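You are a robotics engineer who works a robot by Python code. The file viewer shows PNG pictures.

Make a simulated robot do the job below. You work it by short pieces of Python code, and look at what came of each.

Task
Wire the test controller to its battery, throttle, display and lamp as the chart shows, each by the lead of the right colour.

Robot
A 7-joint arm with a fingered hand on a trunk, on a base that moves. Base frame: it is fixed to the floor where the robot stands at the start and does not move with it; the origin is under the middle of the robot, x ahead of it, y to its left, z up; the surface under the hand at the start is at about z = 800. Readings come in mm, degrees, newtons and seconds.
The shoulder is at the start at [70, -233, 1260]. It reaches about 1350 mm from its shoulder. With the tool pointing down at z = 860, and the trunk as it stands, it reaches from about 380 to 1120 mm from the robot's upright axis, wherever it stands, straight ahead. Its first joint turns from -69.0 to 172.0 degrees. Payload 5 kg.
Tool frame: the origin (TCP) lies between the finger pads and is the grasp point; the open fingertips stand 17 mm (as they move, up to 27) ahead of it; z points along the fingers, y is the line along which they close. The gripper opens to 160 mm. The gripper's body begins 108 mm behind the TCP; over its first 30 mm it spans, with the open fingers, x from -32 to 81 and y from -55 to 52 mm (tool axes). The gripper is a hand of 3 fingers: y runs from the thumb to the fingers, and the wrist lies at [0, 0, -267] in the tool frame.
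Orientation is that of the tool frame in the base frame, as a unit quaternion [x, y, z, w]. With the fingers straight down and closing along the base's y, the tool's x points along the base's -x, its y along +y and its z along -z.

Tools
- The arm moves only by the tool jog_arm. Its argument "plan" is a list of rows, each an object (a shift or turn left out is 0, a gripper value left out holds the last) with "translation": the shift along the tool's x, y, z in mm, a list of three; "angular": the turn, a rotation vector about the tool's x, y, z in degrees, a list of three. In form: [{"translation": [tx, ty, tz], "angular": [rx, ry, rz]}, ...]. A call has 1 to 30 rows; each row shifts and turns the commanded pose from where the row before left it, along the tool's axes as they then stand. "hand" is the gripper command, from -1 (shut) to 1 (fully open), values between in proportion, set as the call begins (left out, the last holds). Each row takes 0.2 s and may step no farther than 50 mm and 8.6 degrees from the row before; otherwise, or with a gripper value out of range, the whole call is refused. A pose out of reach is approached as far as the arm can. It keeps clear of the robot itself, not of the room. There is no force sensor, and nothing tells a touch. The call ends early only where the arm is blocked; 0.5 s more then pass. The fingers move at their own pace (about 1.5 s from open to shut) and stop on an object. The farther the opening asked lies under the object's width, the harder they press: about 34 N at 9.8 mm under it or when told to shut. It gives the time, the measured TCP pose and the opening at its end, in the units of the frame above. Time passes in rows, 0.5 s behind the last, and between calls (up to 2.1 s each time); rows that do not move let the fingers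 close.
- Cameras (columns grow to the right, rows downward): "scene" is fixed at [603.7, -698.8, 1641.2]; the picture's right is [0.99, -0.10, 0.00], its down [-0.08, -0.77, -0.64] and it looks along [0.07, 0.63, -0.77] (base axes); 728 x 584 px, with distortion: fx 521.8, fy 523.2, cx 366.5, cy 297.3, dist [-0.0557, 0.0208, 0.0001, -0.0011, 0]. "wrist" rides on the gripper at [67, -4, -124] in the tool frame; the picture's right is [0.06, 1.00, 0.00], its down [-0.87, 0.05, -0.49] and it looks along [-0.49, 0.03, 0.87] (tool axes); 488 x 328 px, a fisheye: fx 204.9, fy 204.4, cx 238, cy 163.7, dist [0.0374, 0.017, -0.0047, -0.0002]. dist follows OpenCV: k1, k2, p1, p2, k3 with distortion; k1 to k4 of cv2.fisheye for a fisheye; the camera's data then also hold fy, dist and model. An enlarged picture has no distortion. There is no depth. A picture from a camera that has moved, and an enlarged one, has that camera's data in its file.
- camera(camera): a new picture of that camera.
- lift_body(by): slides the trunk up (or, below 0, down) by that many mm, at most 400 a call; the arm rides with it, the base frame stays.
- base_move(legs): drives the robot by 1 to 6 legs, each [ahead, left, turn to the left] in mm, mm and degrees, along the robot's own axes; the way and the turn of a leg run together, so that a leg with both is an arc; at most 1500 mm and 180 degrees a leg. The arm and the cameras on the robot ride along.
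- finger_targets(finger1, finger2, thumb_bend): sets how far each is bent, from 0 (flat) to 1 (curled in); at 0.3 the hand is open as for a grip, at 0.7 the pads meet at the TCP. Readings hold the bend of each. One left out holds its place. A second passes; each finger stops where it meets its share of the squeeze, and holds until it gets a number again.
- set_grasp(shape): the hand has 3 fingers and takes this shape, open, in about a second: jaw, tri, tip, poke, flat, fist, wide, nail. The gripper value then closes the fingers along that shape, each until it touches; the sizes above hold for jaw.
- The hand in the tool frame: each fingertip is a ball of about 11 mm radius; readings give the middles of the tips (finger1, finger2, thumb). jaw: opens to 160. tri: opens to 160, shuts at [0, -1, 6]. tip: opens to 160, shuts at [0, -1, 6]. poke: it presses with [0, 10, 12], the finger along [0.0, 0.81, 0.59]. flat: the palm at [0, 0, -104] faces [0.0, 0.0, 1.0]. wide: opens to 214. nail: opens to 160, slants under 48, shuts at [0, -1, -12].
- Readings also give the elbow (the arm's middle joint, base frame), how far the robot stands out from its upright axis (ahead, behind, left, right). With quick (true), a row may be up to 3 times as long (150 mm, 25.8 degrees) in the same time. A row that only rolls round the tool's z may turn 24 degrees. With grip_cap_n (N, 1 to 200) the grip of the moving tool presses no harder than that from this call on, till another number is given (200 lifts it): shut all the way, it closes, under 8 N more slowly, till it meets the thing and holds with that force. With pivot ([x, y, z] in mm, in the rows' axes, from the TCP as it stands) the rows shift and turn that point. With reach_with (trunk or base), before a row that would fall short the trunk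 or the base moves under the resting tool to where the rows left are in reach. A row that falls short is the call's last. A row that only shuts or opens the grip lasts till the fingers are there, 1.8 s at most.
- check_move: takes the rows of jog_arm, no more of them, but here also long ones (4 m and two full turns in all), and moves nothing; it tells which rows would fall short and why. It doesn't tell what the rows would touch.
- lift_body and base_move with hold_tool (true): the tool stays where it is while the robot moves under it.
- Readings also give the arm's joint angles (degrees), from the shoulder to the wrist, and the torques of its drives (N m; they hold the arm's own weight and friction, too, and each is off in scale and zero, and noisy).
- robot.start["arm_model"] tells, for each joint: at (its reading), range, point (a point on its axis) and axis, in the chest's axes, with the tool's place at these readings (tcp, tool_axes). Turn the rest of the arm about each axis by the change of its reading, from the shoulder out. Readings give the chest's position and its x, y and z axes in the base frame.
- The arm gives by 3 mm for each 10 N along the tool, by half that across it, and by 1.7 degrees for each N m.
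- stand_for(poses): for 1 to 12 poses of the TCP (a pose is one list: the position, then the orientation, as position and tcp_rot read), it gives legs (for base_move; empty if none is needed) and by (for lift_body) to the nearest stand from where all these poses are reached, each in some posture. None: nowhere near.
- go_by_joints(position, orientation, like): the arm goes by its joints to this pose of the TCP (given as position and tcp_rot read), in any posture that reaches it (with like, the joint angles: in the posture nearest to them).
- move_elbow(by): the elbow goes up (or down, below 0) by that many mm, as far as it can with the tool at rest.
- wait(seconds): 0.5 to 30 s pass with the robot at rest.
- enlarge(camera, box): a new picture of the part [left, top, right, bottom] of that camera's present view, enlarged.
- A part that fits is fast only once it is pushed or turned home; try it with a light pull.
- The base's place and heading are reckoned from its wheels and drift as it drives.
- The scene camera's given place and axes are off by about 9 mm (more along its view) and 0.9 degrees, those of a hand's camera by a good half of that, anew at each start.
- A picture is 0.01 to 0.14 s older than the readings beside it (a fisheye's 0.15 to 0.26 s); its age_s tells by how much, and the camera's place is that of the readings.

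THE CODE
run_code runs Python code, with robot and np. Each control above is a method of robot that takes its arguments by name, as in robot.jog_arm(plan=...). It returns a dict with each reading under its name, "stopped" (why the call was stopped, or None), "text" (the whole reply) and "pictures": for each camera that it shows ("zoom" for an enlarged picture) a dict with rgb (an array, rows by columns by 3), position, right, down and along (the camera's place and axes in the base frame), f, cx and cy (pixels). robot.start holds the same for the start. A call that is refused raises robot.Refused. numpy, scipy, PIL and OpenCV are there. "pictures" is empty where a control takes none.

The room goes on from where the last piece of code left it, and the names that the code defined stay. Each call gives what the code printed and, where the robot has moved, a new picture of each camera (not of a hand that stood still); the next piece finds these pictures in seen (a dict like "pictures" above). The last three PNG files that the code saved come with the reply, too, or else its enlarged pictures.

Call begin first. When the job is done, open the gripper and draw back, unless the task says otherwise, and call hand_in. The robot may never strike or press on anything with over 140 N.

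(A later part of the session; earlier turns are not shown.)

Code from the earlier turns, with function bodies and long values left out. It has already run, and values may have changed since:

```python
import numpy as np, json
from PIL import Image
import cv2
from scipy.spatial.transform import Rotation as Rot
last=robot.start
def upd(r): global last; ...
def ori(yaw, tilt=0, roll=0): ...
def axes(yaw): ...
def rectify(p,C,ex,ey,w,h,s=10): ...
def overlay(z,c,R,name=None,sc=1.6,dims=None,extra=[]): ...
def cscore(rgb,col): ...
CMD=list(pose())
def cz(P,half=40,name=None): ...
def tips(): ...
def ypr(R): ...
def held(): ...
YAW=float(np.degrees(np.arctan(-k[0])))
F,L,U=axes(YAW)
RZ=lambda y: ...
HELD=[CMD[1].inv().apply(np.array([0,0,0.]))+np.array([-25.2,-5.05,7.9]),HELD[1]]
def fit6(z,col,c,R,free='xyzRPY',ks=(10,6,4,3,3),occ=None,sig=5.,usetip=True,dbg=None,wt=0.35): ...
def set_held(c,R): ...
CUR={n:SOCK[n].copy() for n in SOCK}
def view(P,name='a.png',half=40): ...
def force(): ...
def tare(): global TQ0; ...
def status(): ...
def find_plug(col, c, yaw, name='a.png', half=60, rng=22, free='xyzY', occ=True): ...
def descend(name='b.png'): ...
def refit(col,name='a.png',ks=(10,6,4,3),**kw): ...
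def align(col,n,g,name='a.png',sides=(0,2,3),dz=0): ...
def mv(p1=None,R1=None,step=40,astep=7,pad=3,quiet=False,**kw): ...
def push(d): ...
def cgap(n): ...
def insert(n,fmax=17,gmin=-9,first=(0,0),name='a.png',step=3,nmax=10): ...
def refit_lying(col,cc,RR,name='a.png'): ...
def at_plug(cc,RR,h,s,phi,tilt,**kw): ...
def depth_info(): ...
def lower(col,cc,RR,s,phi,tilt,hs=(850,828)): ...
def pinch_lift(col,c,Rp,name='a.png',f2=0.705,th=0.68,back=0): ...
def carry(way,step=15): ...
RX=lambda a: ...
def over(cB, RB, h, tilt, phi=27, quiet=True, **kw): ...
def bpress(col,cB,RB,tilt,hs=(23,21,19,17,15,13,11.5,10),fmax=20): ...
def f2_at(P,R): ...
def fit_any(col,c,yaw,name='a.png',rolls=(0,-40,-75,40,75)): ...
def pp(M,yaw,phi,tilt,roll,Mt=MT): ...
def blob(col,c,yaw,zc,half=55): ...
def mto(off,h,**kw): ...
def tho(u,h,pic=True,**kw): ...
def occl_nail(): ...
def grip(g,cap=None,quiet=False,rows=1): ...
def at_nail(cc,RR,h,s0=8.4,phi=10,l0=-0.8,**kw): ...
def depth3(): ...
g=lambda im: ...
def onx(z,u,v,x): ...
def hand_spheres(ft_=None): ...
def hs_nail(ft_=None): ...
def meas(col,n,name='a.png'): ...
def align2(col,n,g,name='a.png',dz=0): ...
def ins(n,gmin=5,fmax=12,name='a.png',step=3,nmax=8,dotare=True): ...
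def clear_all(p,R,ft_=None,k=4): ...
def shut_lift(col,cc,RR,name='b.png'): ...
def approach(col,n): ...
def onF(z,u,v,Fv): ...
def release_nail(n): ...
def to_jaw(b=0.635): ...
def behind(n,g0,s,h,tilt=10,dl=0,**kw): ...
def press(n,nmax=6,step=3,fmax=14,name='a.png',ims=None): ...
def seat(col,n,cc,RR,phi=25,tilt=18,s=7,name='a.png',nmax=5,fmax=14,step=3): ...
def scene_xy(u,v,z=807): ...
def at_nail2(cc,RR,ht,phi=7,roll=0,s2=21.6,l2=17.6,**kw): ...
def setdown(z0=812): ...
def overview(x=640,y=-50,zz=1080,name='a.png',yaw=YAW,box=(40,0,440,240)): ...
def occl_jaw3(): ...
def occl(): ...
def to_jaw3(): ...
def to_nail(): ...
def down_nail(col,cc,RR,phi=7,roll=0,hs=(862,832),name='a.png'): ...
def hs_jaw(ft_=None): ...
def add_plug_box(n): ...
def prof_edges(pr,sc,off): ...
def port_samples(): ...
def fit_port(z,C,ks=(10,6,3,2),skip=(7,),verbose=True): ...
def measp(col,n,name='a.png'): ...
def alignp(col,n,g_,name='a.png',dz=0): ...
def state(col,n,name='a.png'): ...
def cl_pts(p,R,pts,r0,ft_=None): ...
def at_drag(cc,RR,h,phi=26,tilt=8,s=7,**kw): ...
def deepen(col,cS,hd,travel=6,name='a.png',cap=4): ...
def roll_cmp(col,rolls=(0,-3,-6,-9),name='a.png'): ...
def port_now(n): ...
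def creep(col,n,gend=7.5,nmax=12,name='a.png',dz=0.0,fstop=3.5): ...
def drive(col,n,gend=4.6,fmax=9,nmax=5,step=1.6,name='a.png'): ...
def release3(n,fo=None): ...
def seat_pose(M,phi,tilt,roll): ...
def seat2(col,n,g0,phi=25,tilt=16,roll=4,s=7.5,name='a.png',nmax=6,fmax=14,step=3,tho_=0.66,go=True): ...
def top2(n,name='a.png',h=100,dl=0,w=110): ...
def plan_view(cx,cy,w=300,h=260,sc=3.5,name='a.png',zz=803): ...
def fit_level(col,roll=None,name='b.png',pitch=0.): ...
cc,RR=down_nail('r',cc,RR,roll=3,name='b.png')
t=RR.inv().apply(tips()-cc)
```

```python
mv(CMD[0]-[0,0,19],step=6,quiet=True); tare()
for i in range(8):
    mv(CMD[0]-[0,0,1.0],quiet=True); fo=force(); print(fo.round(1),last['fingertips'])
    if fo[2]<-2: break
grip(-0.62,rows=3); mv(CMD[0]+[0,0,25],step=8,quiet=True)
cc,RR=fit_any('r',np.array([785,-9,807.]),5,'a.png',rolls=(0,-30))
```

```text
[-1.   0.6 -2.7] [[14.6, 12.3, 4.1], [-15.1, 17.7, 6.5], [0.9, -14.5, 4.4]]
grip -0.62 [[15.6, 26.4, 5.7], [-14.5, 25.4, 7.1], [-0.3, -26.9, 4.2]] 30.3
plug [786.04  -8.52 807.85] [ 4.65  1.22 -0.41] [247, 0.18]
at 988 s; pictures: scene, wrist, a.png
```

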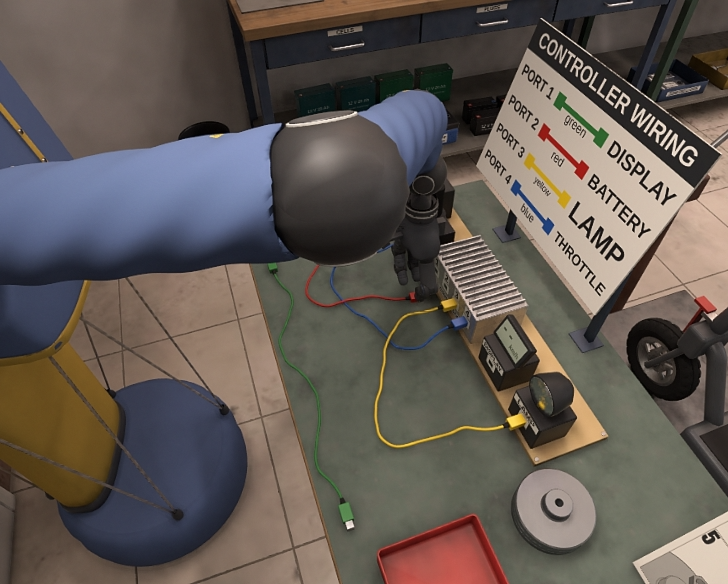

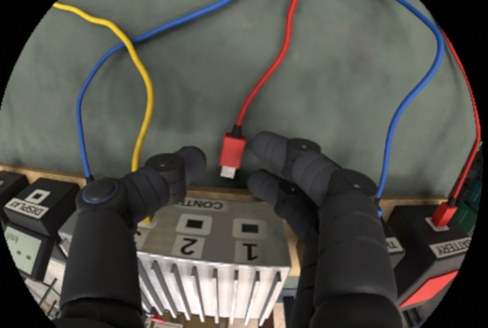

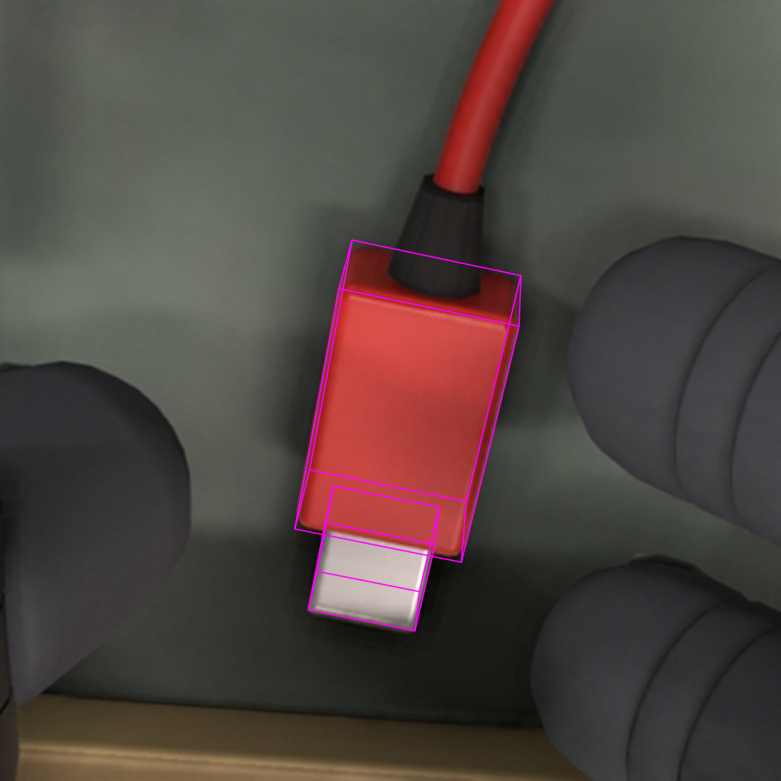

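```python
at_nail2.__defaults__=(7,0,22.3,17.6)
cc,RR=down_nail('r',cc,RR,phi=6,roll=3,hs=(832,),name='b.png')
def shut_light(col,cc,RR,name='a.png',h=12):
    grip(-1,cap=5); upd(robot.wait(seconds=1)); print(last['fingertips'],force().round(1))
    cc2,RR2=refit_lying(col,cc,RR,None); set_held(cc2,RR2)
    mv(CMD[0]+[0,0,h],step=5,quiet=True); print(last['fingertips'])
    refit(col,None,ks=(15,8,4,3)); fit_level(col,name=name)
shut_light('r',cc,RR)
```

```text
plug [785.44  -7.44 809.28] [ 4.31  1.3  -0.31] [248, 0.15]
plug [785.51  -8.44 808.84] [ 4.43  1.18 -0.34] [248, 0.15]
plug [784.64  -7.74 808.78] [ 4.58  1.02 -0.3 ] [249, 0.16]
817.0 822.8 [0.3 0.3 0.5]
816.0 822.5 [-0.4 -0.3 -0.7]
815.0 821.4 [ 0.5 -0.1 -0.1]
814.0 819.5 [-0.   0.  -0.8]
813.0 819.3 [-0.1  0.4 -1.2]
812.0 819.4 [-0.5 -0.9 -4.2]
plug [785.68  -8.76 808.67] [ 4.72  0.75 -0.46] [250, 0.15]
tips s [-8.7 21.1 10.7] lat [ 24.6  26.7 -21.9] below top [ 3.2  3.5 -0.4]
grip -1 [[14.4, 15.2, 7.8], [-14.5, 18.4, 5.9], [-0.1, -17.2, 5.2]] 10.8
[[14.4, 15.2, 7.8], [-14.5, 18.4, 5.9], [-0.1, -17.2, 5.2]] [ 0.5  0.2 -1.9]
plug [785.62  -5.1  808.73] [ 3.49  0.95 -1.02] [139, 0.17]
[[14.4, 15.2, 7.8], [-14.5, 18.4, 5.9], [-0.1, -17.2, 5.2]]
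plug [785.5   -4.9  820.72] [ 3.67  0.95 -1.01] [140, 0.21] in tool [-20.22  -0.23  10.75]
plug [785.53  -4.97 820.88] [ 3.52  0.2  -2.02] [183, 0.27, 0.08, 0.1, 0.16] in tool [-20.23  -0.32  10.59]
1 [183, 0.28, 0.06, 0.11, 0.16] [-20.27  -0.31  10.58] -7.03
0 [181, 0.33, 0.07, 0.19, 0.1] [-20.29  -0.42  10.64] -7.2
-1 [181, 0.54, 0.13, 0.25, 0.12] [-20.71  -0.49  11.28] -7.38
-2 [181, 0.67, 0.19, 0.37, 0.1] [-21.4   -0.61  12.26] -7.66
-3 [181, 0.8, 0.24, 0.48, 0.08] [-21.96  -0.72  13.06] -7.95
-4 [176, 0.85, 0.07, 0.3, 0.06] [-20.14  -0.58  10.5 ] -8.48
-5 [176, 1.0, 0.05, 0.34, 0.05] [-20.08  -0.63  10.43] -8.81
-6 [171, 1.12, 0.03, 0.34, 0.07] [-20.    -0.65  10.3 ] -9.06
roll 1
   f1/f2/th: s [-8.3 20.  10.1] lat [ 11.2  17.9 -19.1] below top [3.9 2.1 0.8] plug ypr [ 3.55 -0.05 -2.  ] hand ypr [10.57  0.31 -2.98]
at 1003 s; pictures: scene, wrist, b.png, a.png
```

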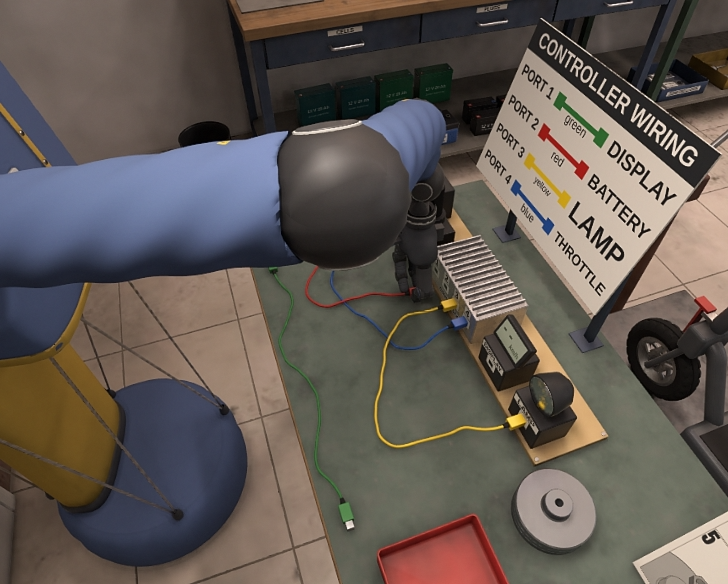

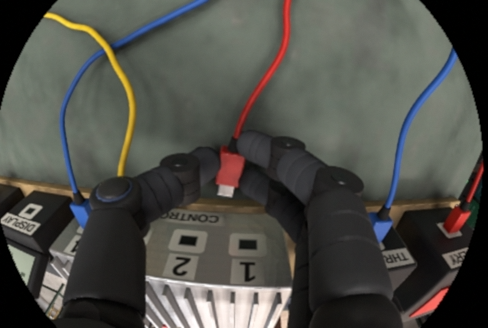

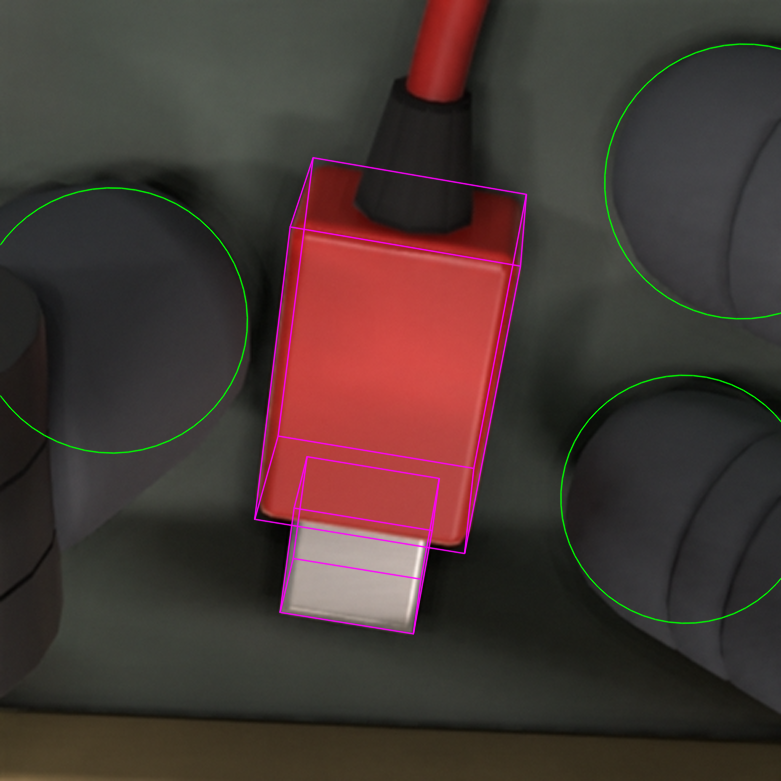

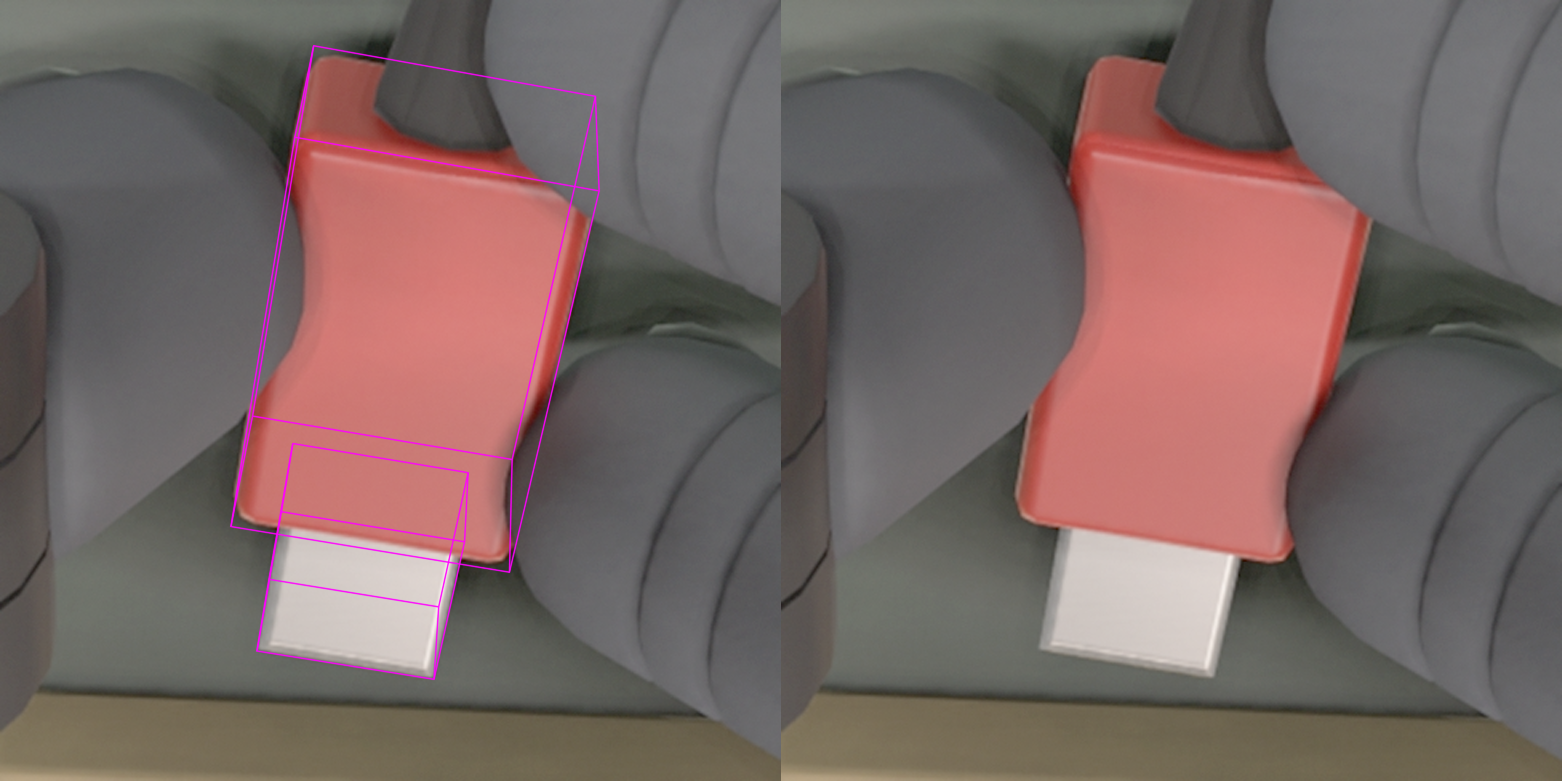

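```python
carry([(np.array([750,-15,823.]),-15),(np.array([715,-45,823.]),-40),(np.array([685,-84,823.]),-58)],step=8)
def cable_line(col,c,hd,zc=803.5,name='a.png'):
    a,l=axes(hd)[:2]; c=np.r_[c[:2],zc]; z=cz(c-a*5,75); sc=6
    im=rectify(z,c-a*10,-l,-a,70,130,sc); m=cscore(im,col)>{'b':0.2,'r':0.35,'y':0.35,'g':0.22}[col]
    v,u=np.nonzero(m); s_=-10-(v-65*sc)/sc; l_=-(u-35*sc)/sc
    print([(s0,round(float(np.median(l_[abs(s_-s0)<2.5])),1),int((abs(s_-s0)<2.5).sum()/5/sc/sc*10)/10) for s0 in range(-70,55,8) if (abs(s_-s0)<2.5).sum()>60])
    im=np.ascontiguousarray(g(im)); cv2.line(im,(35*sc,0),(35*sc,130*sc),(255,255,255),1); Image.fromarray(im).save(name)
cable_line('b',held()[0],-58)
fit_level('r',name='b.png')
```

```text
at [685. -84. 823.] [99.6, 26.6, -111.5, 111.1, -71.5, 2.8, 133.8] err [ 2.77  1.66 -1.22] [[-14.5, 18.4, 5.9], [-0.1, -17.2, 5.2]]
[(-70, -10.8, 2.9), (-62, -9.8, 4.7), (-54, -7.8, 4.8), (-46, -5.3, 4.7), (-38, -3.7, 4.1), (-30, -3.5, 2.3), (2, 31.2, 7.4), (34, -1.2, 4.9), (42, -2.2, 4.5)]
1 [183, 0.42, 0.11, 0.19, 0.12] [-20.35  -0.31  10.74] -7.07
0 [181, 0.33, 0.12, 0.27, 0.05] [-20.33  -0.42  10.73] -7.26
-1 [181, 0.52, 0.16, 0.31, 0.07] [-20.62  -0.48  11.18] -7.44
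-2 [180, 0.62, 0.15, 0.3, 0.07] [-20.41  -0.49  10.9 ] -7.79
-3 [178, 0.62, 0.14, 0.35, 0.04] [-20.32  -0.54  10.79] -8.19
-4 [177, 0.76, 0.13, 0.38, 0.02] [-20.25  -0.58  10.69] -8.55
-5 [176, 0.88, 0.11, 0.43, -0.0] [-20.2   -0.64  10.64] -8.89
-6 [169, 0.99, 0.09, 0.44, 0.0] [-20.12  -0.67  10.51] -9.19
roll 0
   f1/f2/th: s [-8.4 19.8 10.1] lat [ 11.1  17.9 -19.2] below top [3.6 1.7 1. ] plug ypr [-58.22  -0.    -1.  ] hand ypr [-50.97   0.12  -0.99]
at 1008 s; pictures: scene, wrist, a.png, b.png
```

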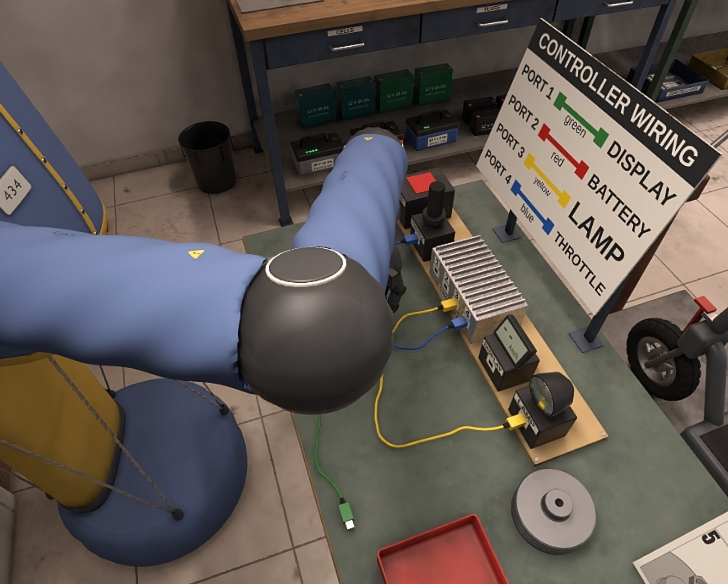

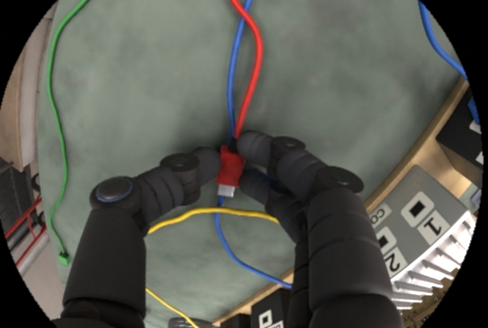

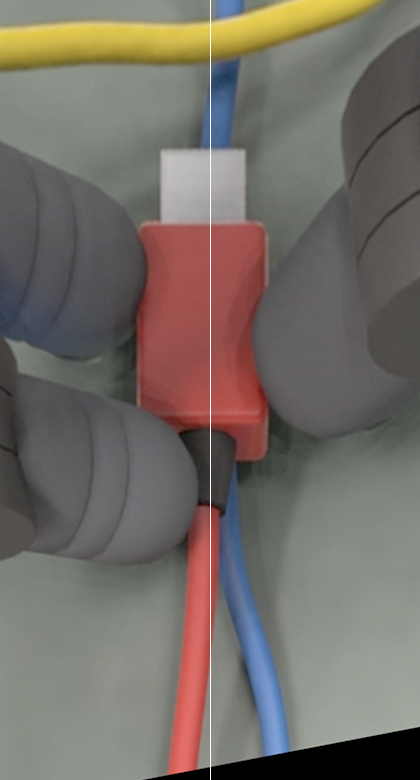

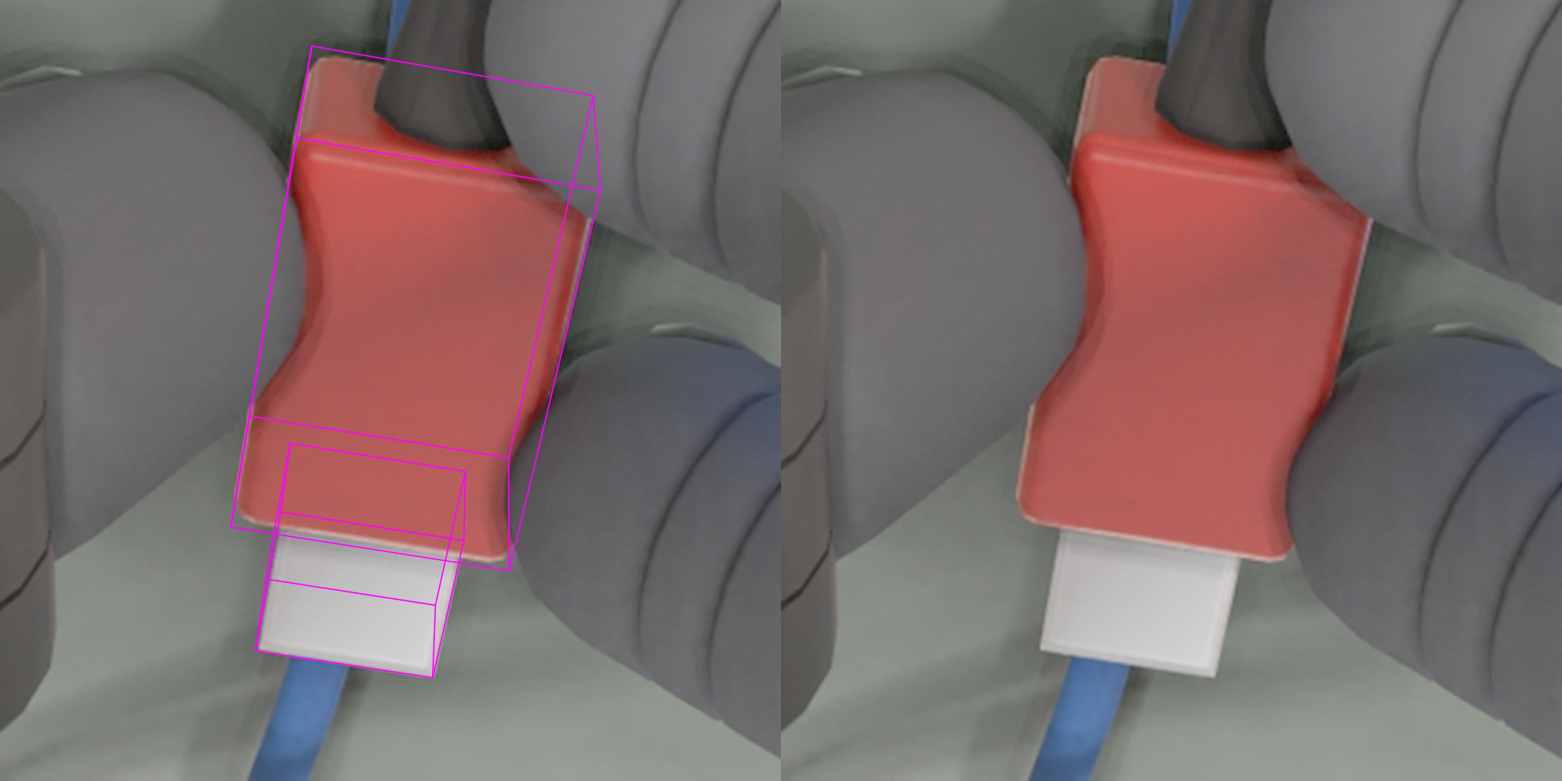

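```python
def deepen2(col,cap=3,fmax=13,target=5.0,nmax=13):
    grip(-1,cap=cap,rows=3,quiet=True); tare()
    for i in range(nmax):
        mv(CMD[0]-[0,0,1.0],quiet=True); fo=force()
        z=cz(held()[0]+held()[1].apply([-8,0,0]),36)
        c_,R_,q=fit6(z,col,*held(),ks=(8,5,4,3),sig=3,occ=occl(),usetip=False); set_held(c_,R_)
        t=R_.inv().apply(tips()-c_); dep=6.5-t[:,2]
        print('z %.1f'%c_[2],ypr(R_).round(1),'force',fo.round(1),'depth',dep.round(1),q)
        if fo[2]<-fmax or dep[1:].mean()>target: break
    view(c_+R_.apply([-10,0,0]),'b.png')
cH,RH=held(); a_,l_=axes(-58)[:2]
carry([(np.r_[(cH-l_*1.5)[:2],817.],RZ(-58)*RX(0.5))],step=4)
deepen2('r')
```

```text
at [683.68 -84.91 817.  ] [99.0, 27.3, -111.6, 112.1, -70.5, 0.8, 134.0] err [ 2.44  1.95 -0.21] [[-14.5, 18.4, 5.9], [-0.1, -17.2, 5.2]]
z 815.7 [-57.9   0.6   2.1] force [ 0.1  0.1 -0.3] depth [4.  1.9 0.3] [139, 0.2]
z 814.7 [-57.8   0.8   2.1] force [-0.1  0.  -0. ] depth [4.1 2.  0.4] [139, 0.18]
z 813.7 [-57.8   0.8   2.2] force [-0.4 -0.1 -0.6] depth [4.1 2.  0.4] [139, 0.16]
z 812.8 [-57.8   0.9   2.1] force [-0.1  0.1 -0.9] depth [4.2 2.1 0.5] [139, 0.14]
z 812.4 [-57.5   1.8   1.6] force [-1.5 -0.8 -2.7] depth [4.6 2.6 1.8] [145, 0.17]
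z 811.3 [-57.7   1.5   1.3] force [-1.3 -0.5 -3.5] depth [4.2 2.3 1.7] [146, 0.19]
z 809.8 [-57.6   2.8   1.3] force [-1.4 -0.8 -3.5] depth [4.7 2.1 1.7] [146, 0.26]
z 809.9 [-57.2   2.6  -0.1] force [-0.7 -0.3 -4. ] depth [5.2 4.4 3.1] [138, 0.21]
z 810.0 [-57.8  -2.9  -5.2] force [-1.4 -0.8 -5.3] depth [1.7 3.1 4.1] [134, 0.21]
z 808.6 [-58.3  -5.6  -5.1] force [-1.  -0.9 -4.1] depth [-0.5  2.3  2.8] [135, 0.19]
z 807.6 [-58.3  -6.1  -5.1] force [-0.1  0.1 -7.3] depth [-0.9  2.2  2.6] [136, 0.18]
z 806.7 [-58.3  -6.1  -5.2] force [ 0.4  0.9 -9.2] depth [-1.6  2.3  2.7] [131, 0.21]
z 805.7 [-58.3  -6.3  -5.1] force [  1.3   0.7 -11.5] depth [-1.7  2.3  2.7] [131, 0.2]
at 1022 s; pictures: scene, wrist, b.png
```

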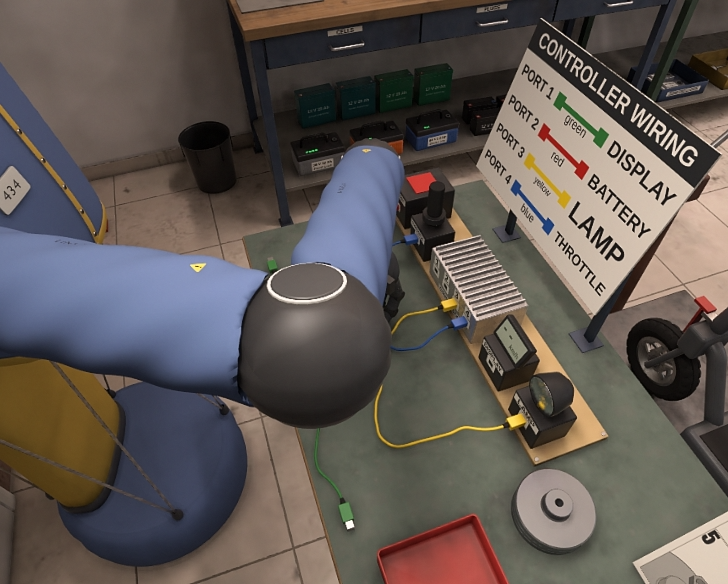

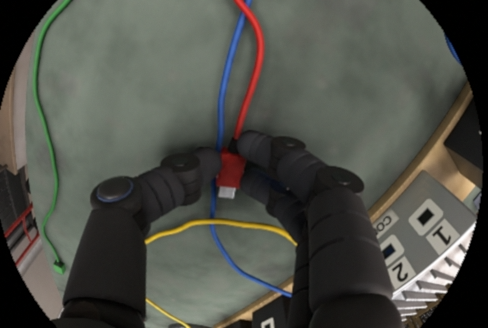

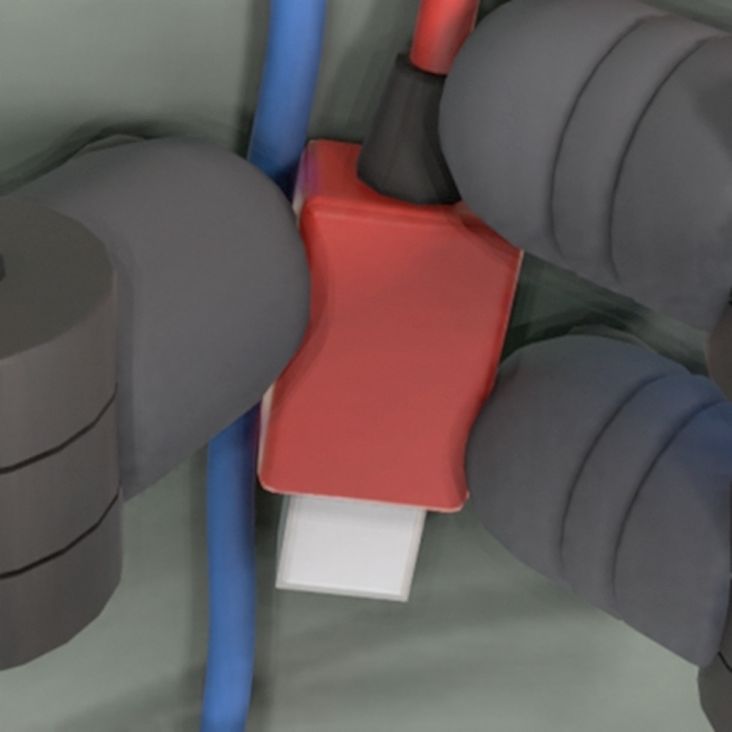

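```python
mv(CMD[0]+[0,0,18],step=5,quiet=True); print(last['fingertips'])
refit('r',None,ks=(15,8,4,3))
def fit_scan(col,name='b.png',rolls=None,pitches=(-4,-2,0,2,4)):
    cH,RH=held(); Rl=CMD[1]*ori(0,0).inv(); y_,p_,r_=ypr(Rl.inv()*RH)
    z=cz(cH+RH.apply([-8,0,0]),32); res=[]
    for p0 in pitches:
        row=[]
        for r0 in (rolls or (2,0,-2,-4,-6,-8)):
            cc,RR,q=fit6(z,col,cH,Rl*RZ(y_)*Rot.from_euler('y',p0,degrees=True)*RX(r0),free='xyzY',ks=(10,6,4,3),occ=occl(),usetip=True,wt=0.3)
            res.append((q[1],r0,p0,cc,RR,q)); row.append(q[1])
        print('pitch',p0,row)
    _,r0,p0,cc,RR,q=min(res,key=lambda t:t[0]); set_held(cc,RR)
    z_=dict(z); z_['rgb']=g(z['rgb']); Image.fromarray(np.hstack([overlay(z_,cc,RR),cv2.resize(z_['rgb'],None,fx=1.6,fy=1.6,interpolation=cv2.INTER_CUBIC)])).save(name)
    print('roll',r0,'pitch',p0,q); depth3()
fit_scan('r',pitches=(-6,-4,-2,0,2))
```

```text
[[14.9, 14.6, 5.9], [-14.8, 19.6, 7.6], [0.1, -16.1, 5.4]]
plug [684.13 -85.42 823.72] [-58.04  -6.27  -5.09] [131, 0.23] in tool [-21.01  -0.37   9.01]
plug [684.18 -85.44 823.26] [-57.97  -3.66  -3.88] [177, 0.21, -0.01, 0.22, 0.09] in tool [-21.06  -0.35   9.48]
pitch -6 [0.84, 0.74, 0.99, 0.49, 0.34, 0.68]
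pitch -4 [0.8, 0.66, 0.48, 0.4, 0.4, 0.46]
pitch -2 [1.09, 1.03, 0.53, 0.25, 0.51, 0.69]
pitch 0 [1.46, 1.21, 0.42, 0.29, 0.53, 0.81]
pitch 2 [1.53, 1.05, 0.39, 0.38, 0.55, 0.92]
roll -4 pitch -2 [175, 0.25, 0.22, 0.22, 0.06]
   f1/f2/th: s [-9.  19.8  9.4] lat [ 10.2  18.9 -18.5] below top [1.3 3.4 3.4] plug ypr [-57.67  -1.98  -3.51] hand ypr [-50.74  -0.06   0.5 ]
at 1023 s; pictures: scene, wrist, b.png
```

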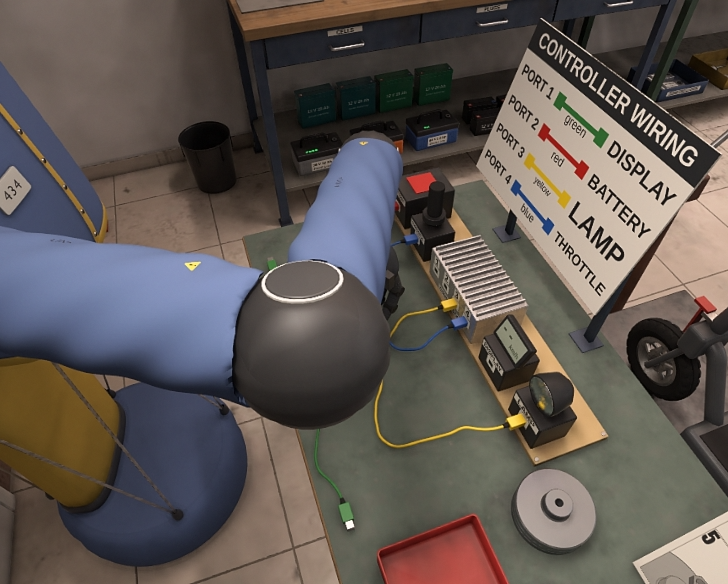

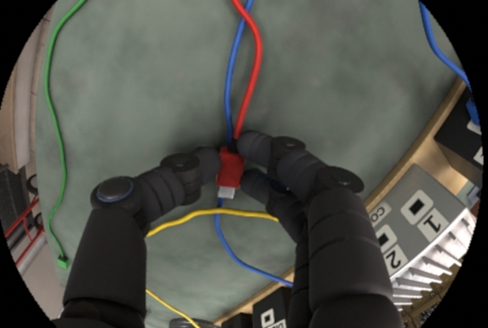

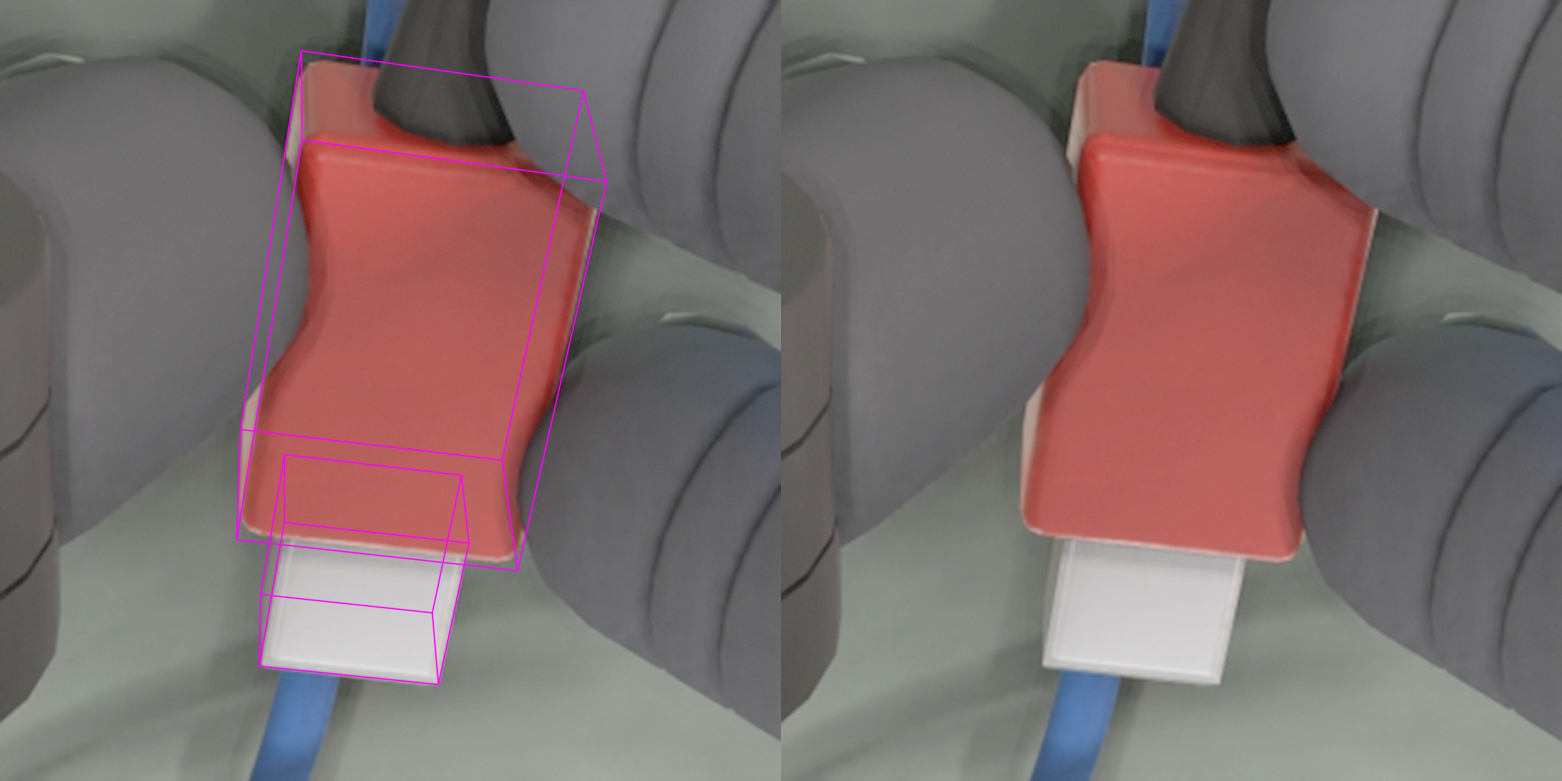

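```python
cH,RH=held()
carry([(np.array([692,-80,824.]),-30),(np.array([690,-70,824.]),0)],step=6)
def cable_pts(col,c,hd,zc=803.7,name='a.png'):
    a,l=axes(hd)[:2]; c=np.r_[c[:2],zc]; z=cz(c-a*15,85); sc=6
    im=rectify(z,c-a*15,-l,-a,130,110,sc); m=cscore(im,col)>{'b':0.2,'r':0.35,'y':0.35,'g':0.22}[col]
    m=cv2.morphologyEx(m.astype(np.uint8),cv2.MORPH_OPEN,np.ones((9,9),np.uint8))
    v,u=np.nonzero(m); s_=28-15-(v-55*sc)/sc; l_=-(u-65*sc)/sc
    print([(l0,round(float(np.median(s_[abs(l_-l0)<2])),1)) for l0 in range(-60,61,6) if (abs(l_-l0)<2).sum()>250])
    im=np.ascontiguousarray(g(im)); cv2.line(im,(65*sc,0),(65*sc,110*sc),(255,255,255),1)
    for s0 in (0,10.5,28): vv=int((13-s0+55)*sc); cv2.line(im,(0,vv),(130*sc,vv),(255,255,255),1)
    Image.fromarray(im).save(name)
cable_pts('b',held()[0],0)
```

```text
at [690. -70. 824.] [102.8, 28.9, -115.6, 112.4, -64.2, 5.8, 75.0] err [2.24 1.48 0.48] [[-14.8, 19.6, 7.6], [0.1, -16.1, 5.4]]
[(24, -12.8), (30, -18.8), (36, -24.3), (42, -28.8), (48, -33.0), (54, -36.8), (60, -39.8)]
at 1027 s; pictures: scene, wrist, a.png
```

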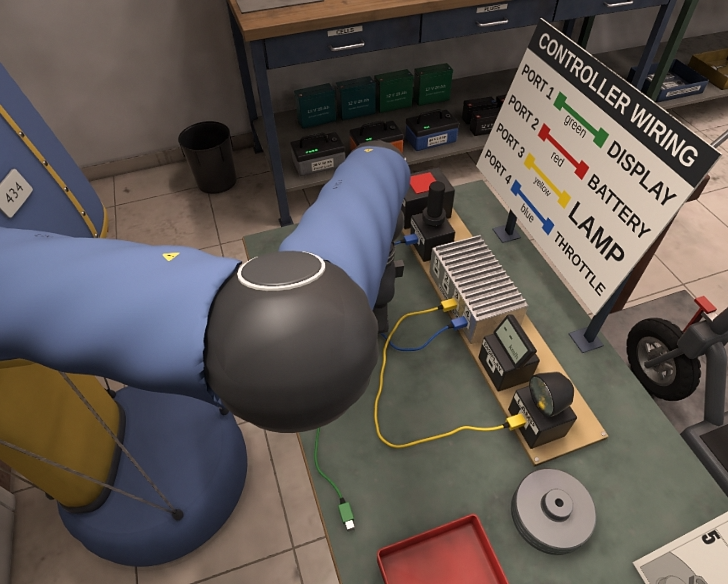

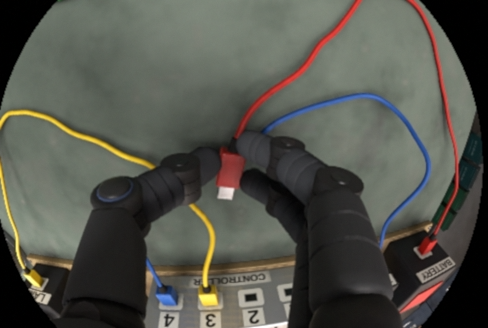

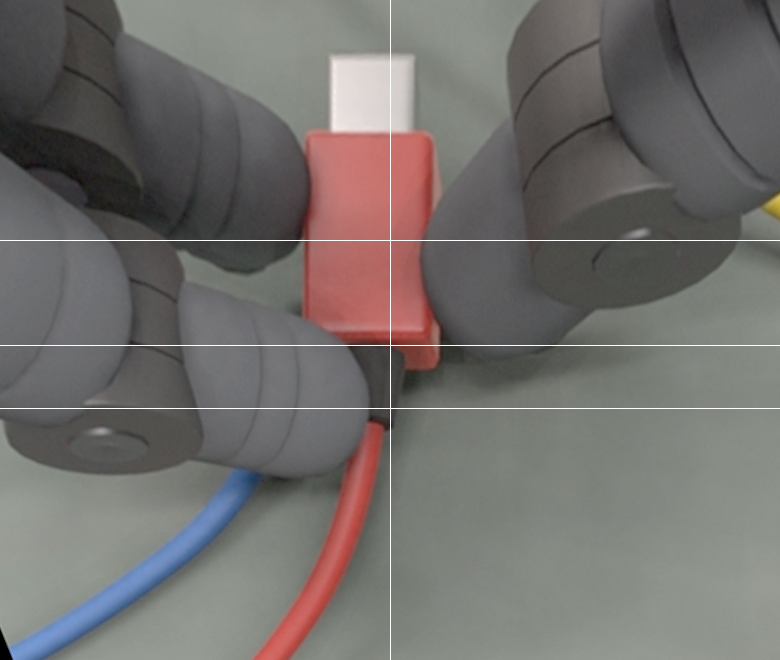

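```python
carry([(np.array([735,-35,826.]),0)],step=10)
def map_cable(col,cx,cy,name='a.png',zc=803.7):
    c=np.array([cx,cy,zc]); z=cz(c,85); sc=6
    im=rectify(z,c,np.array([0,-1.,0]),np.array([-1.,0,0]),130,110,sc); m=cscore(im,col)>{'b':0.2,'r':0.35,'y':0.35,'g':0.22}[col]
    m=cv2.morphologyEx(m.astype(np.uint8),cv2.MORPH_OPEN,np.ones((9,9),np.uint8))
    v,u=np.nonzero(m); x=cx-(v-55*sc)/sc; y=cy-(u-65*sc)/sc
    P=[(y0,round(float(np.median(x[abs(y-y0)<2])),1)) for y0 in range(int(cy)-60,int(cy)+61,6) if (abs(y-y0)<2).sum()>250]; print(P)
    Image.fromarray(g(im)).save(name); return np.array(P)
P=map_cable('b',670,-70)
```

```text
at [735. -35. 826.] [101.9, 24.5, -114.5, 105.1, -64.8, 8.0, 72.5] err [2.94 2.98 0.08] [[-14.8, 19.6, 7.6], [0.1, -16.1, 5.4]]
[(-130, 707.8), (-118, 701.2), (-112, 698.7), (-106, 694.8), (-100, 690.7), (-94, 686.7), (-88, 682.8), (-82, 679.2), (-76, 675.2), (-70, 671.0), (-64, 666.7), (-58, 662.0), (-52, 656.0), (-46, 648.7), (-40, 642.2), (-34, 637.2), (-28, 632.8), (-22, 628.8), (-16, 625.1)]
at 1029 s; pictures: scene, wrist, a.png
```

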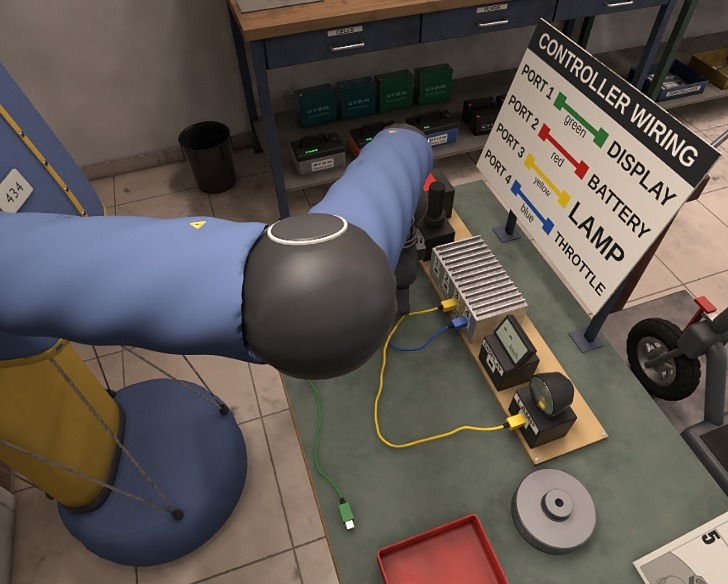

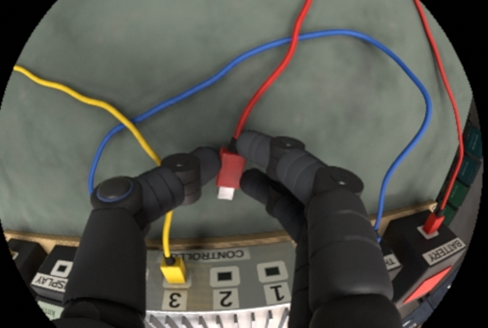

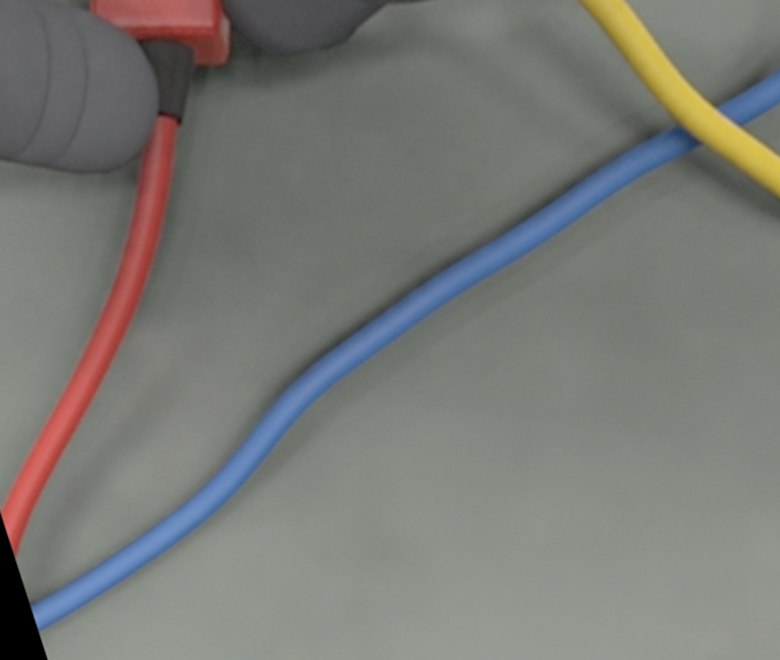

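```python
Rh=RX(2.5)*ori(7,0); Rp=Rh*HELD[1]; print(ypr(Rp))
carry([(np.array([692,-76,824.]),Rp),(np.array([692,-76,817.]),Rp)],step=8)
deepen2('r',cap=3,fmax=9,target=5.3,nmax=11)
```

```text
[ 0.   -1.98 -1.51]
at [692. -76. 817.] [102.0, 28.5, -115.9, 112.9, -64.9, 2.6, 75.2] err [2.36 3.83 1.41] [[-14.8, 19.6, 7.6], [0.1, -16.1, 5.4]]
z 816.7 [-1.3 -5.7 -3.3] force [ 0.2  0.  -0.3] depth [-0.7  2.9  3.5] [133, 0.15]
z 815.6 [-1.3 -5.7 -3.2] force [-0.3 -0.2 -0.2] depth [-0.8  2.8  3.4] [133, 0.12]
z 814.6 [-1.2 -5.6 -3.2] force [ 0.1  0.1 -0.9] depth [-0.8  2.8  3.4] [133, 0.15]
z 813.6 [-0.9 -5.4 -3.1] force [ 0.5  0.6 -1.7] depth [-0.7  2.9  3.4] [133, 0.16]
z 812.6 [-0.8 -5.3 -3.2] force [ 0.8  0.3 -1.7] depth [-0.5  1.4  3.5] [136, 0.16]
z 811.9 [-1.  -5.5 -2.8] force [ 1.5  0.5 -4.6] depth [-0.3  1.8  3.7] [136, 0.15]
z 811.3 [-1.5 -6.3 -2.6] force [ 1.4  0.6 -4.3] depth [-0.4  2.1  3.7] [138, 0.18]
z 810.5 [-1.7 -6.7 -2.5] force [ 1.2  0.2 -4.2] depth [-0.5  2.2  3.7] [139, 0.18]
z 809.5 [-1.8 -7.  -2.5] force [ 1.8  0.6 -6.5] depth [-0.7  2.2  3.7] [139, 0.18]
z 808.7 [-1.9 -7.5 -2.6] force [ 2.4  0.8 -8.2] depth [-0.8  2.3  3.7] [126, 0.19]
z 807.8 [-2.  -7.6 -2.5] force [ 2.7  1.1 -9.6] depth [-0.8  2.4  3.8] [125, 0.13]
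at 1043 s; pictures: scene, wrist, b.png
```

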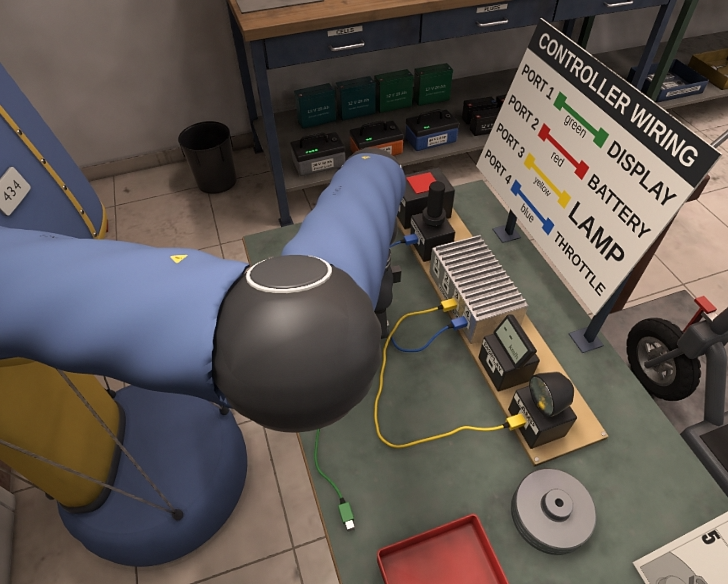

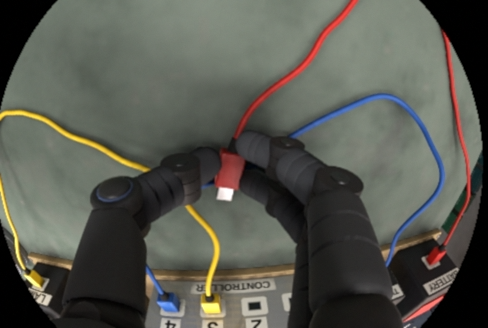

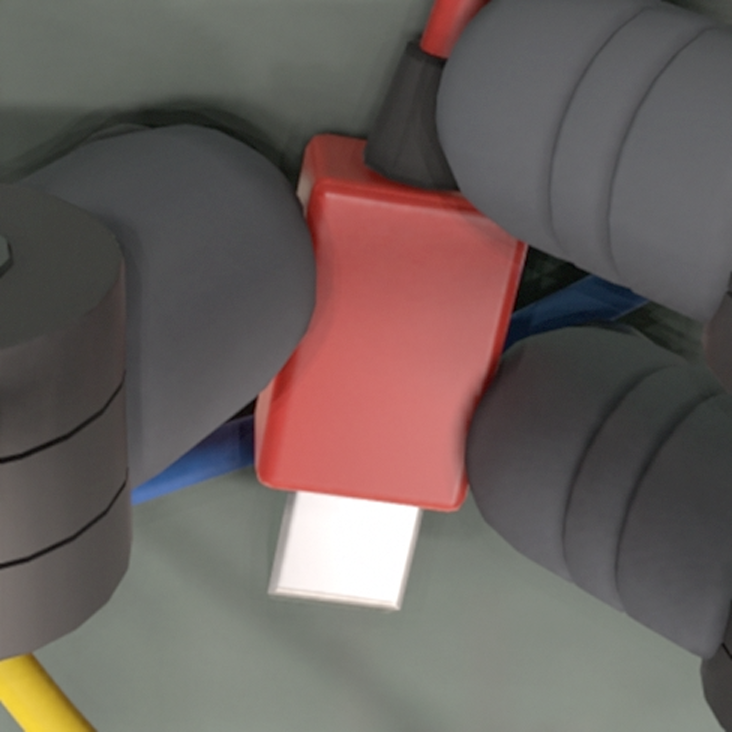

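```python
mv(CMD[0]+[0,0,22],step=5,quiet=True); print(last['fingertips'])
cH,RH=held(); Rr=lambda hd:RZ(hd-ypr(RH)[0])*RH
carry([(np.array([708,-120,832.]),Rr(-25)),(np.array([725,-175,830.]),Rr(-45)),(np.array([742,-222,822.]),Rr(-55))],step=10)
cR,RRr=setdown(814)
cR,RRr=fit_any('r',cR,-55,'a.png',rolls=(0,-30))
mv(CMD[0]+[-20,20,90],quiet=True)
mv(np.array([640,0,940.]),ori(30,0),quiet=True)
to_nail()
c0=np.array([470,130,807.])
mv(np.array([c0[0]+4,c0[1]-18,900]),ori(105,0))
cc,RR=find_plug('g',c0-axes(100)[0]*14,100,'b.png')
```

```text
[[14.9, 13.8, 6.3], [-14.1, 18.9, 5.4], [0.1, -16.1, 5.4]]
at [ 742. -222.  822.] [101.3, 39.1, -115.3, 108.6, -68.1, 1.3, 113.7] err [ 2.11  1.83 -0.36] [[-14.1, 18.9, 5.4], [0.1, -16.1, 5.4]]
at [ 742. -222.  814.] [99.1, 43.3, -113.4, 107.1, -63.7, 6.1, 108.9] err [ 2.21  2.7  -0.05] [[-14.1, 18.9, 5.4], [0.1, -16.1, 5.4]]
[ 742. -222.  810.] [ 0.1 -0.4 -2.9]
grip -0.6 [[15.4, 26.6, 7.5], [-15.5, 26.7, 6.5], [-0.6, -29.4, 4.5]] 32.9
plug [ 743.33 -219.22  808.21] [-49.08   3.64   3.03] [247, 0.22]
cmd [474. 112. 900.] err [1.9 1.9 1.9] [0.05 0.25 0.11] q [110.6, 5.1, -109.7, 127.0, -63.9, 6.2, 14.6]
coarse [470.73 127.78 806.7 ] 91.3 29.0 18.8
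plug [470.49 127.8  806.7 ] 91.8 [250, 0.5] | free [470.35 128.59 804.69] [91.53  0.    0.  ] [250, 0.17]
at 1070 s; pictures: scene, wrist, a.png, b.png
```

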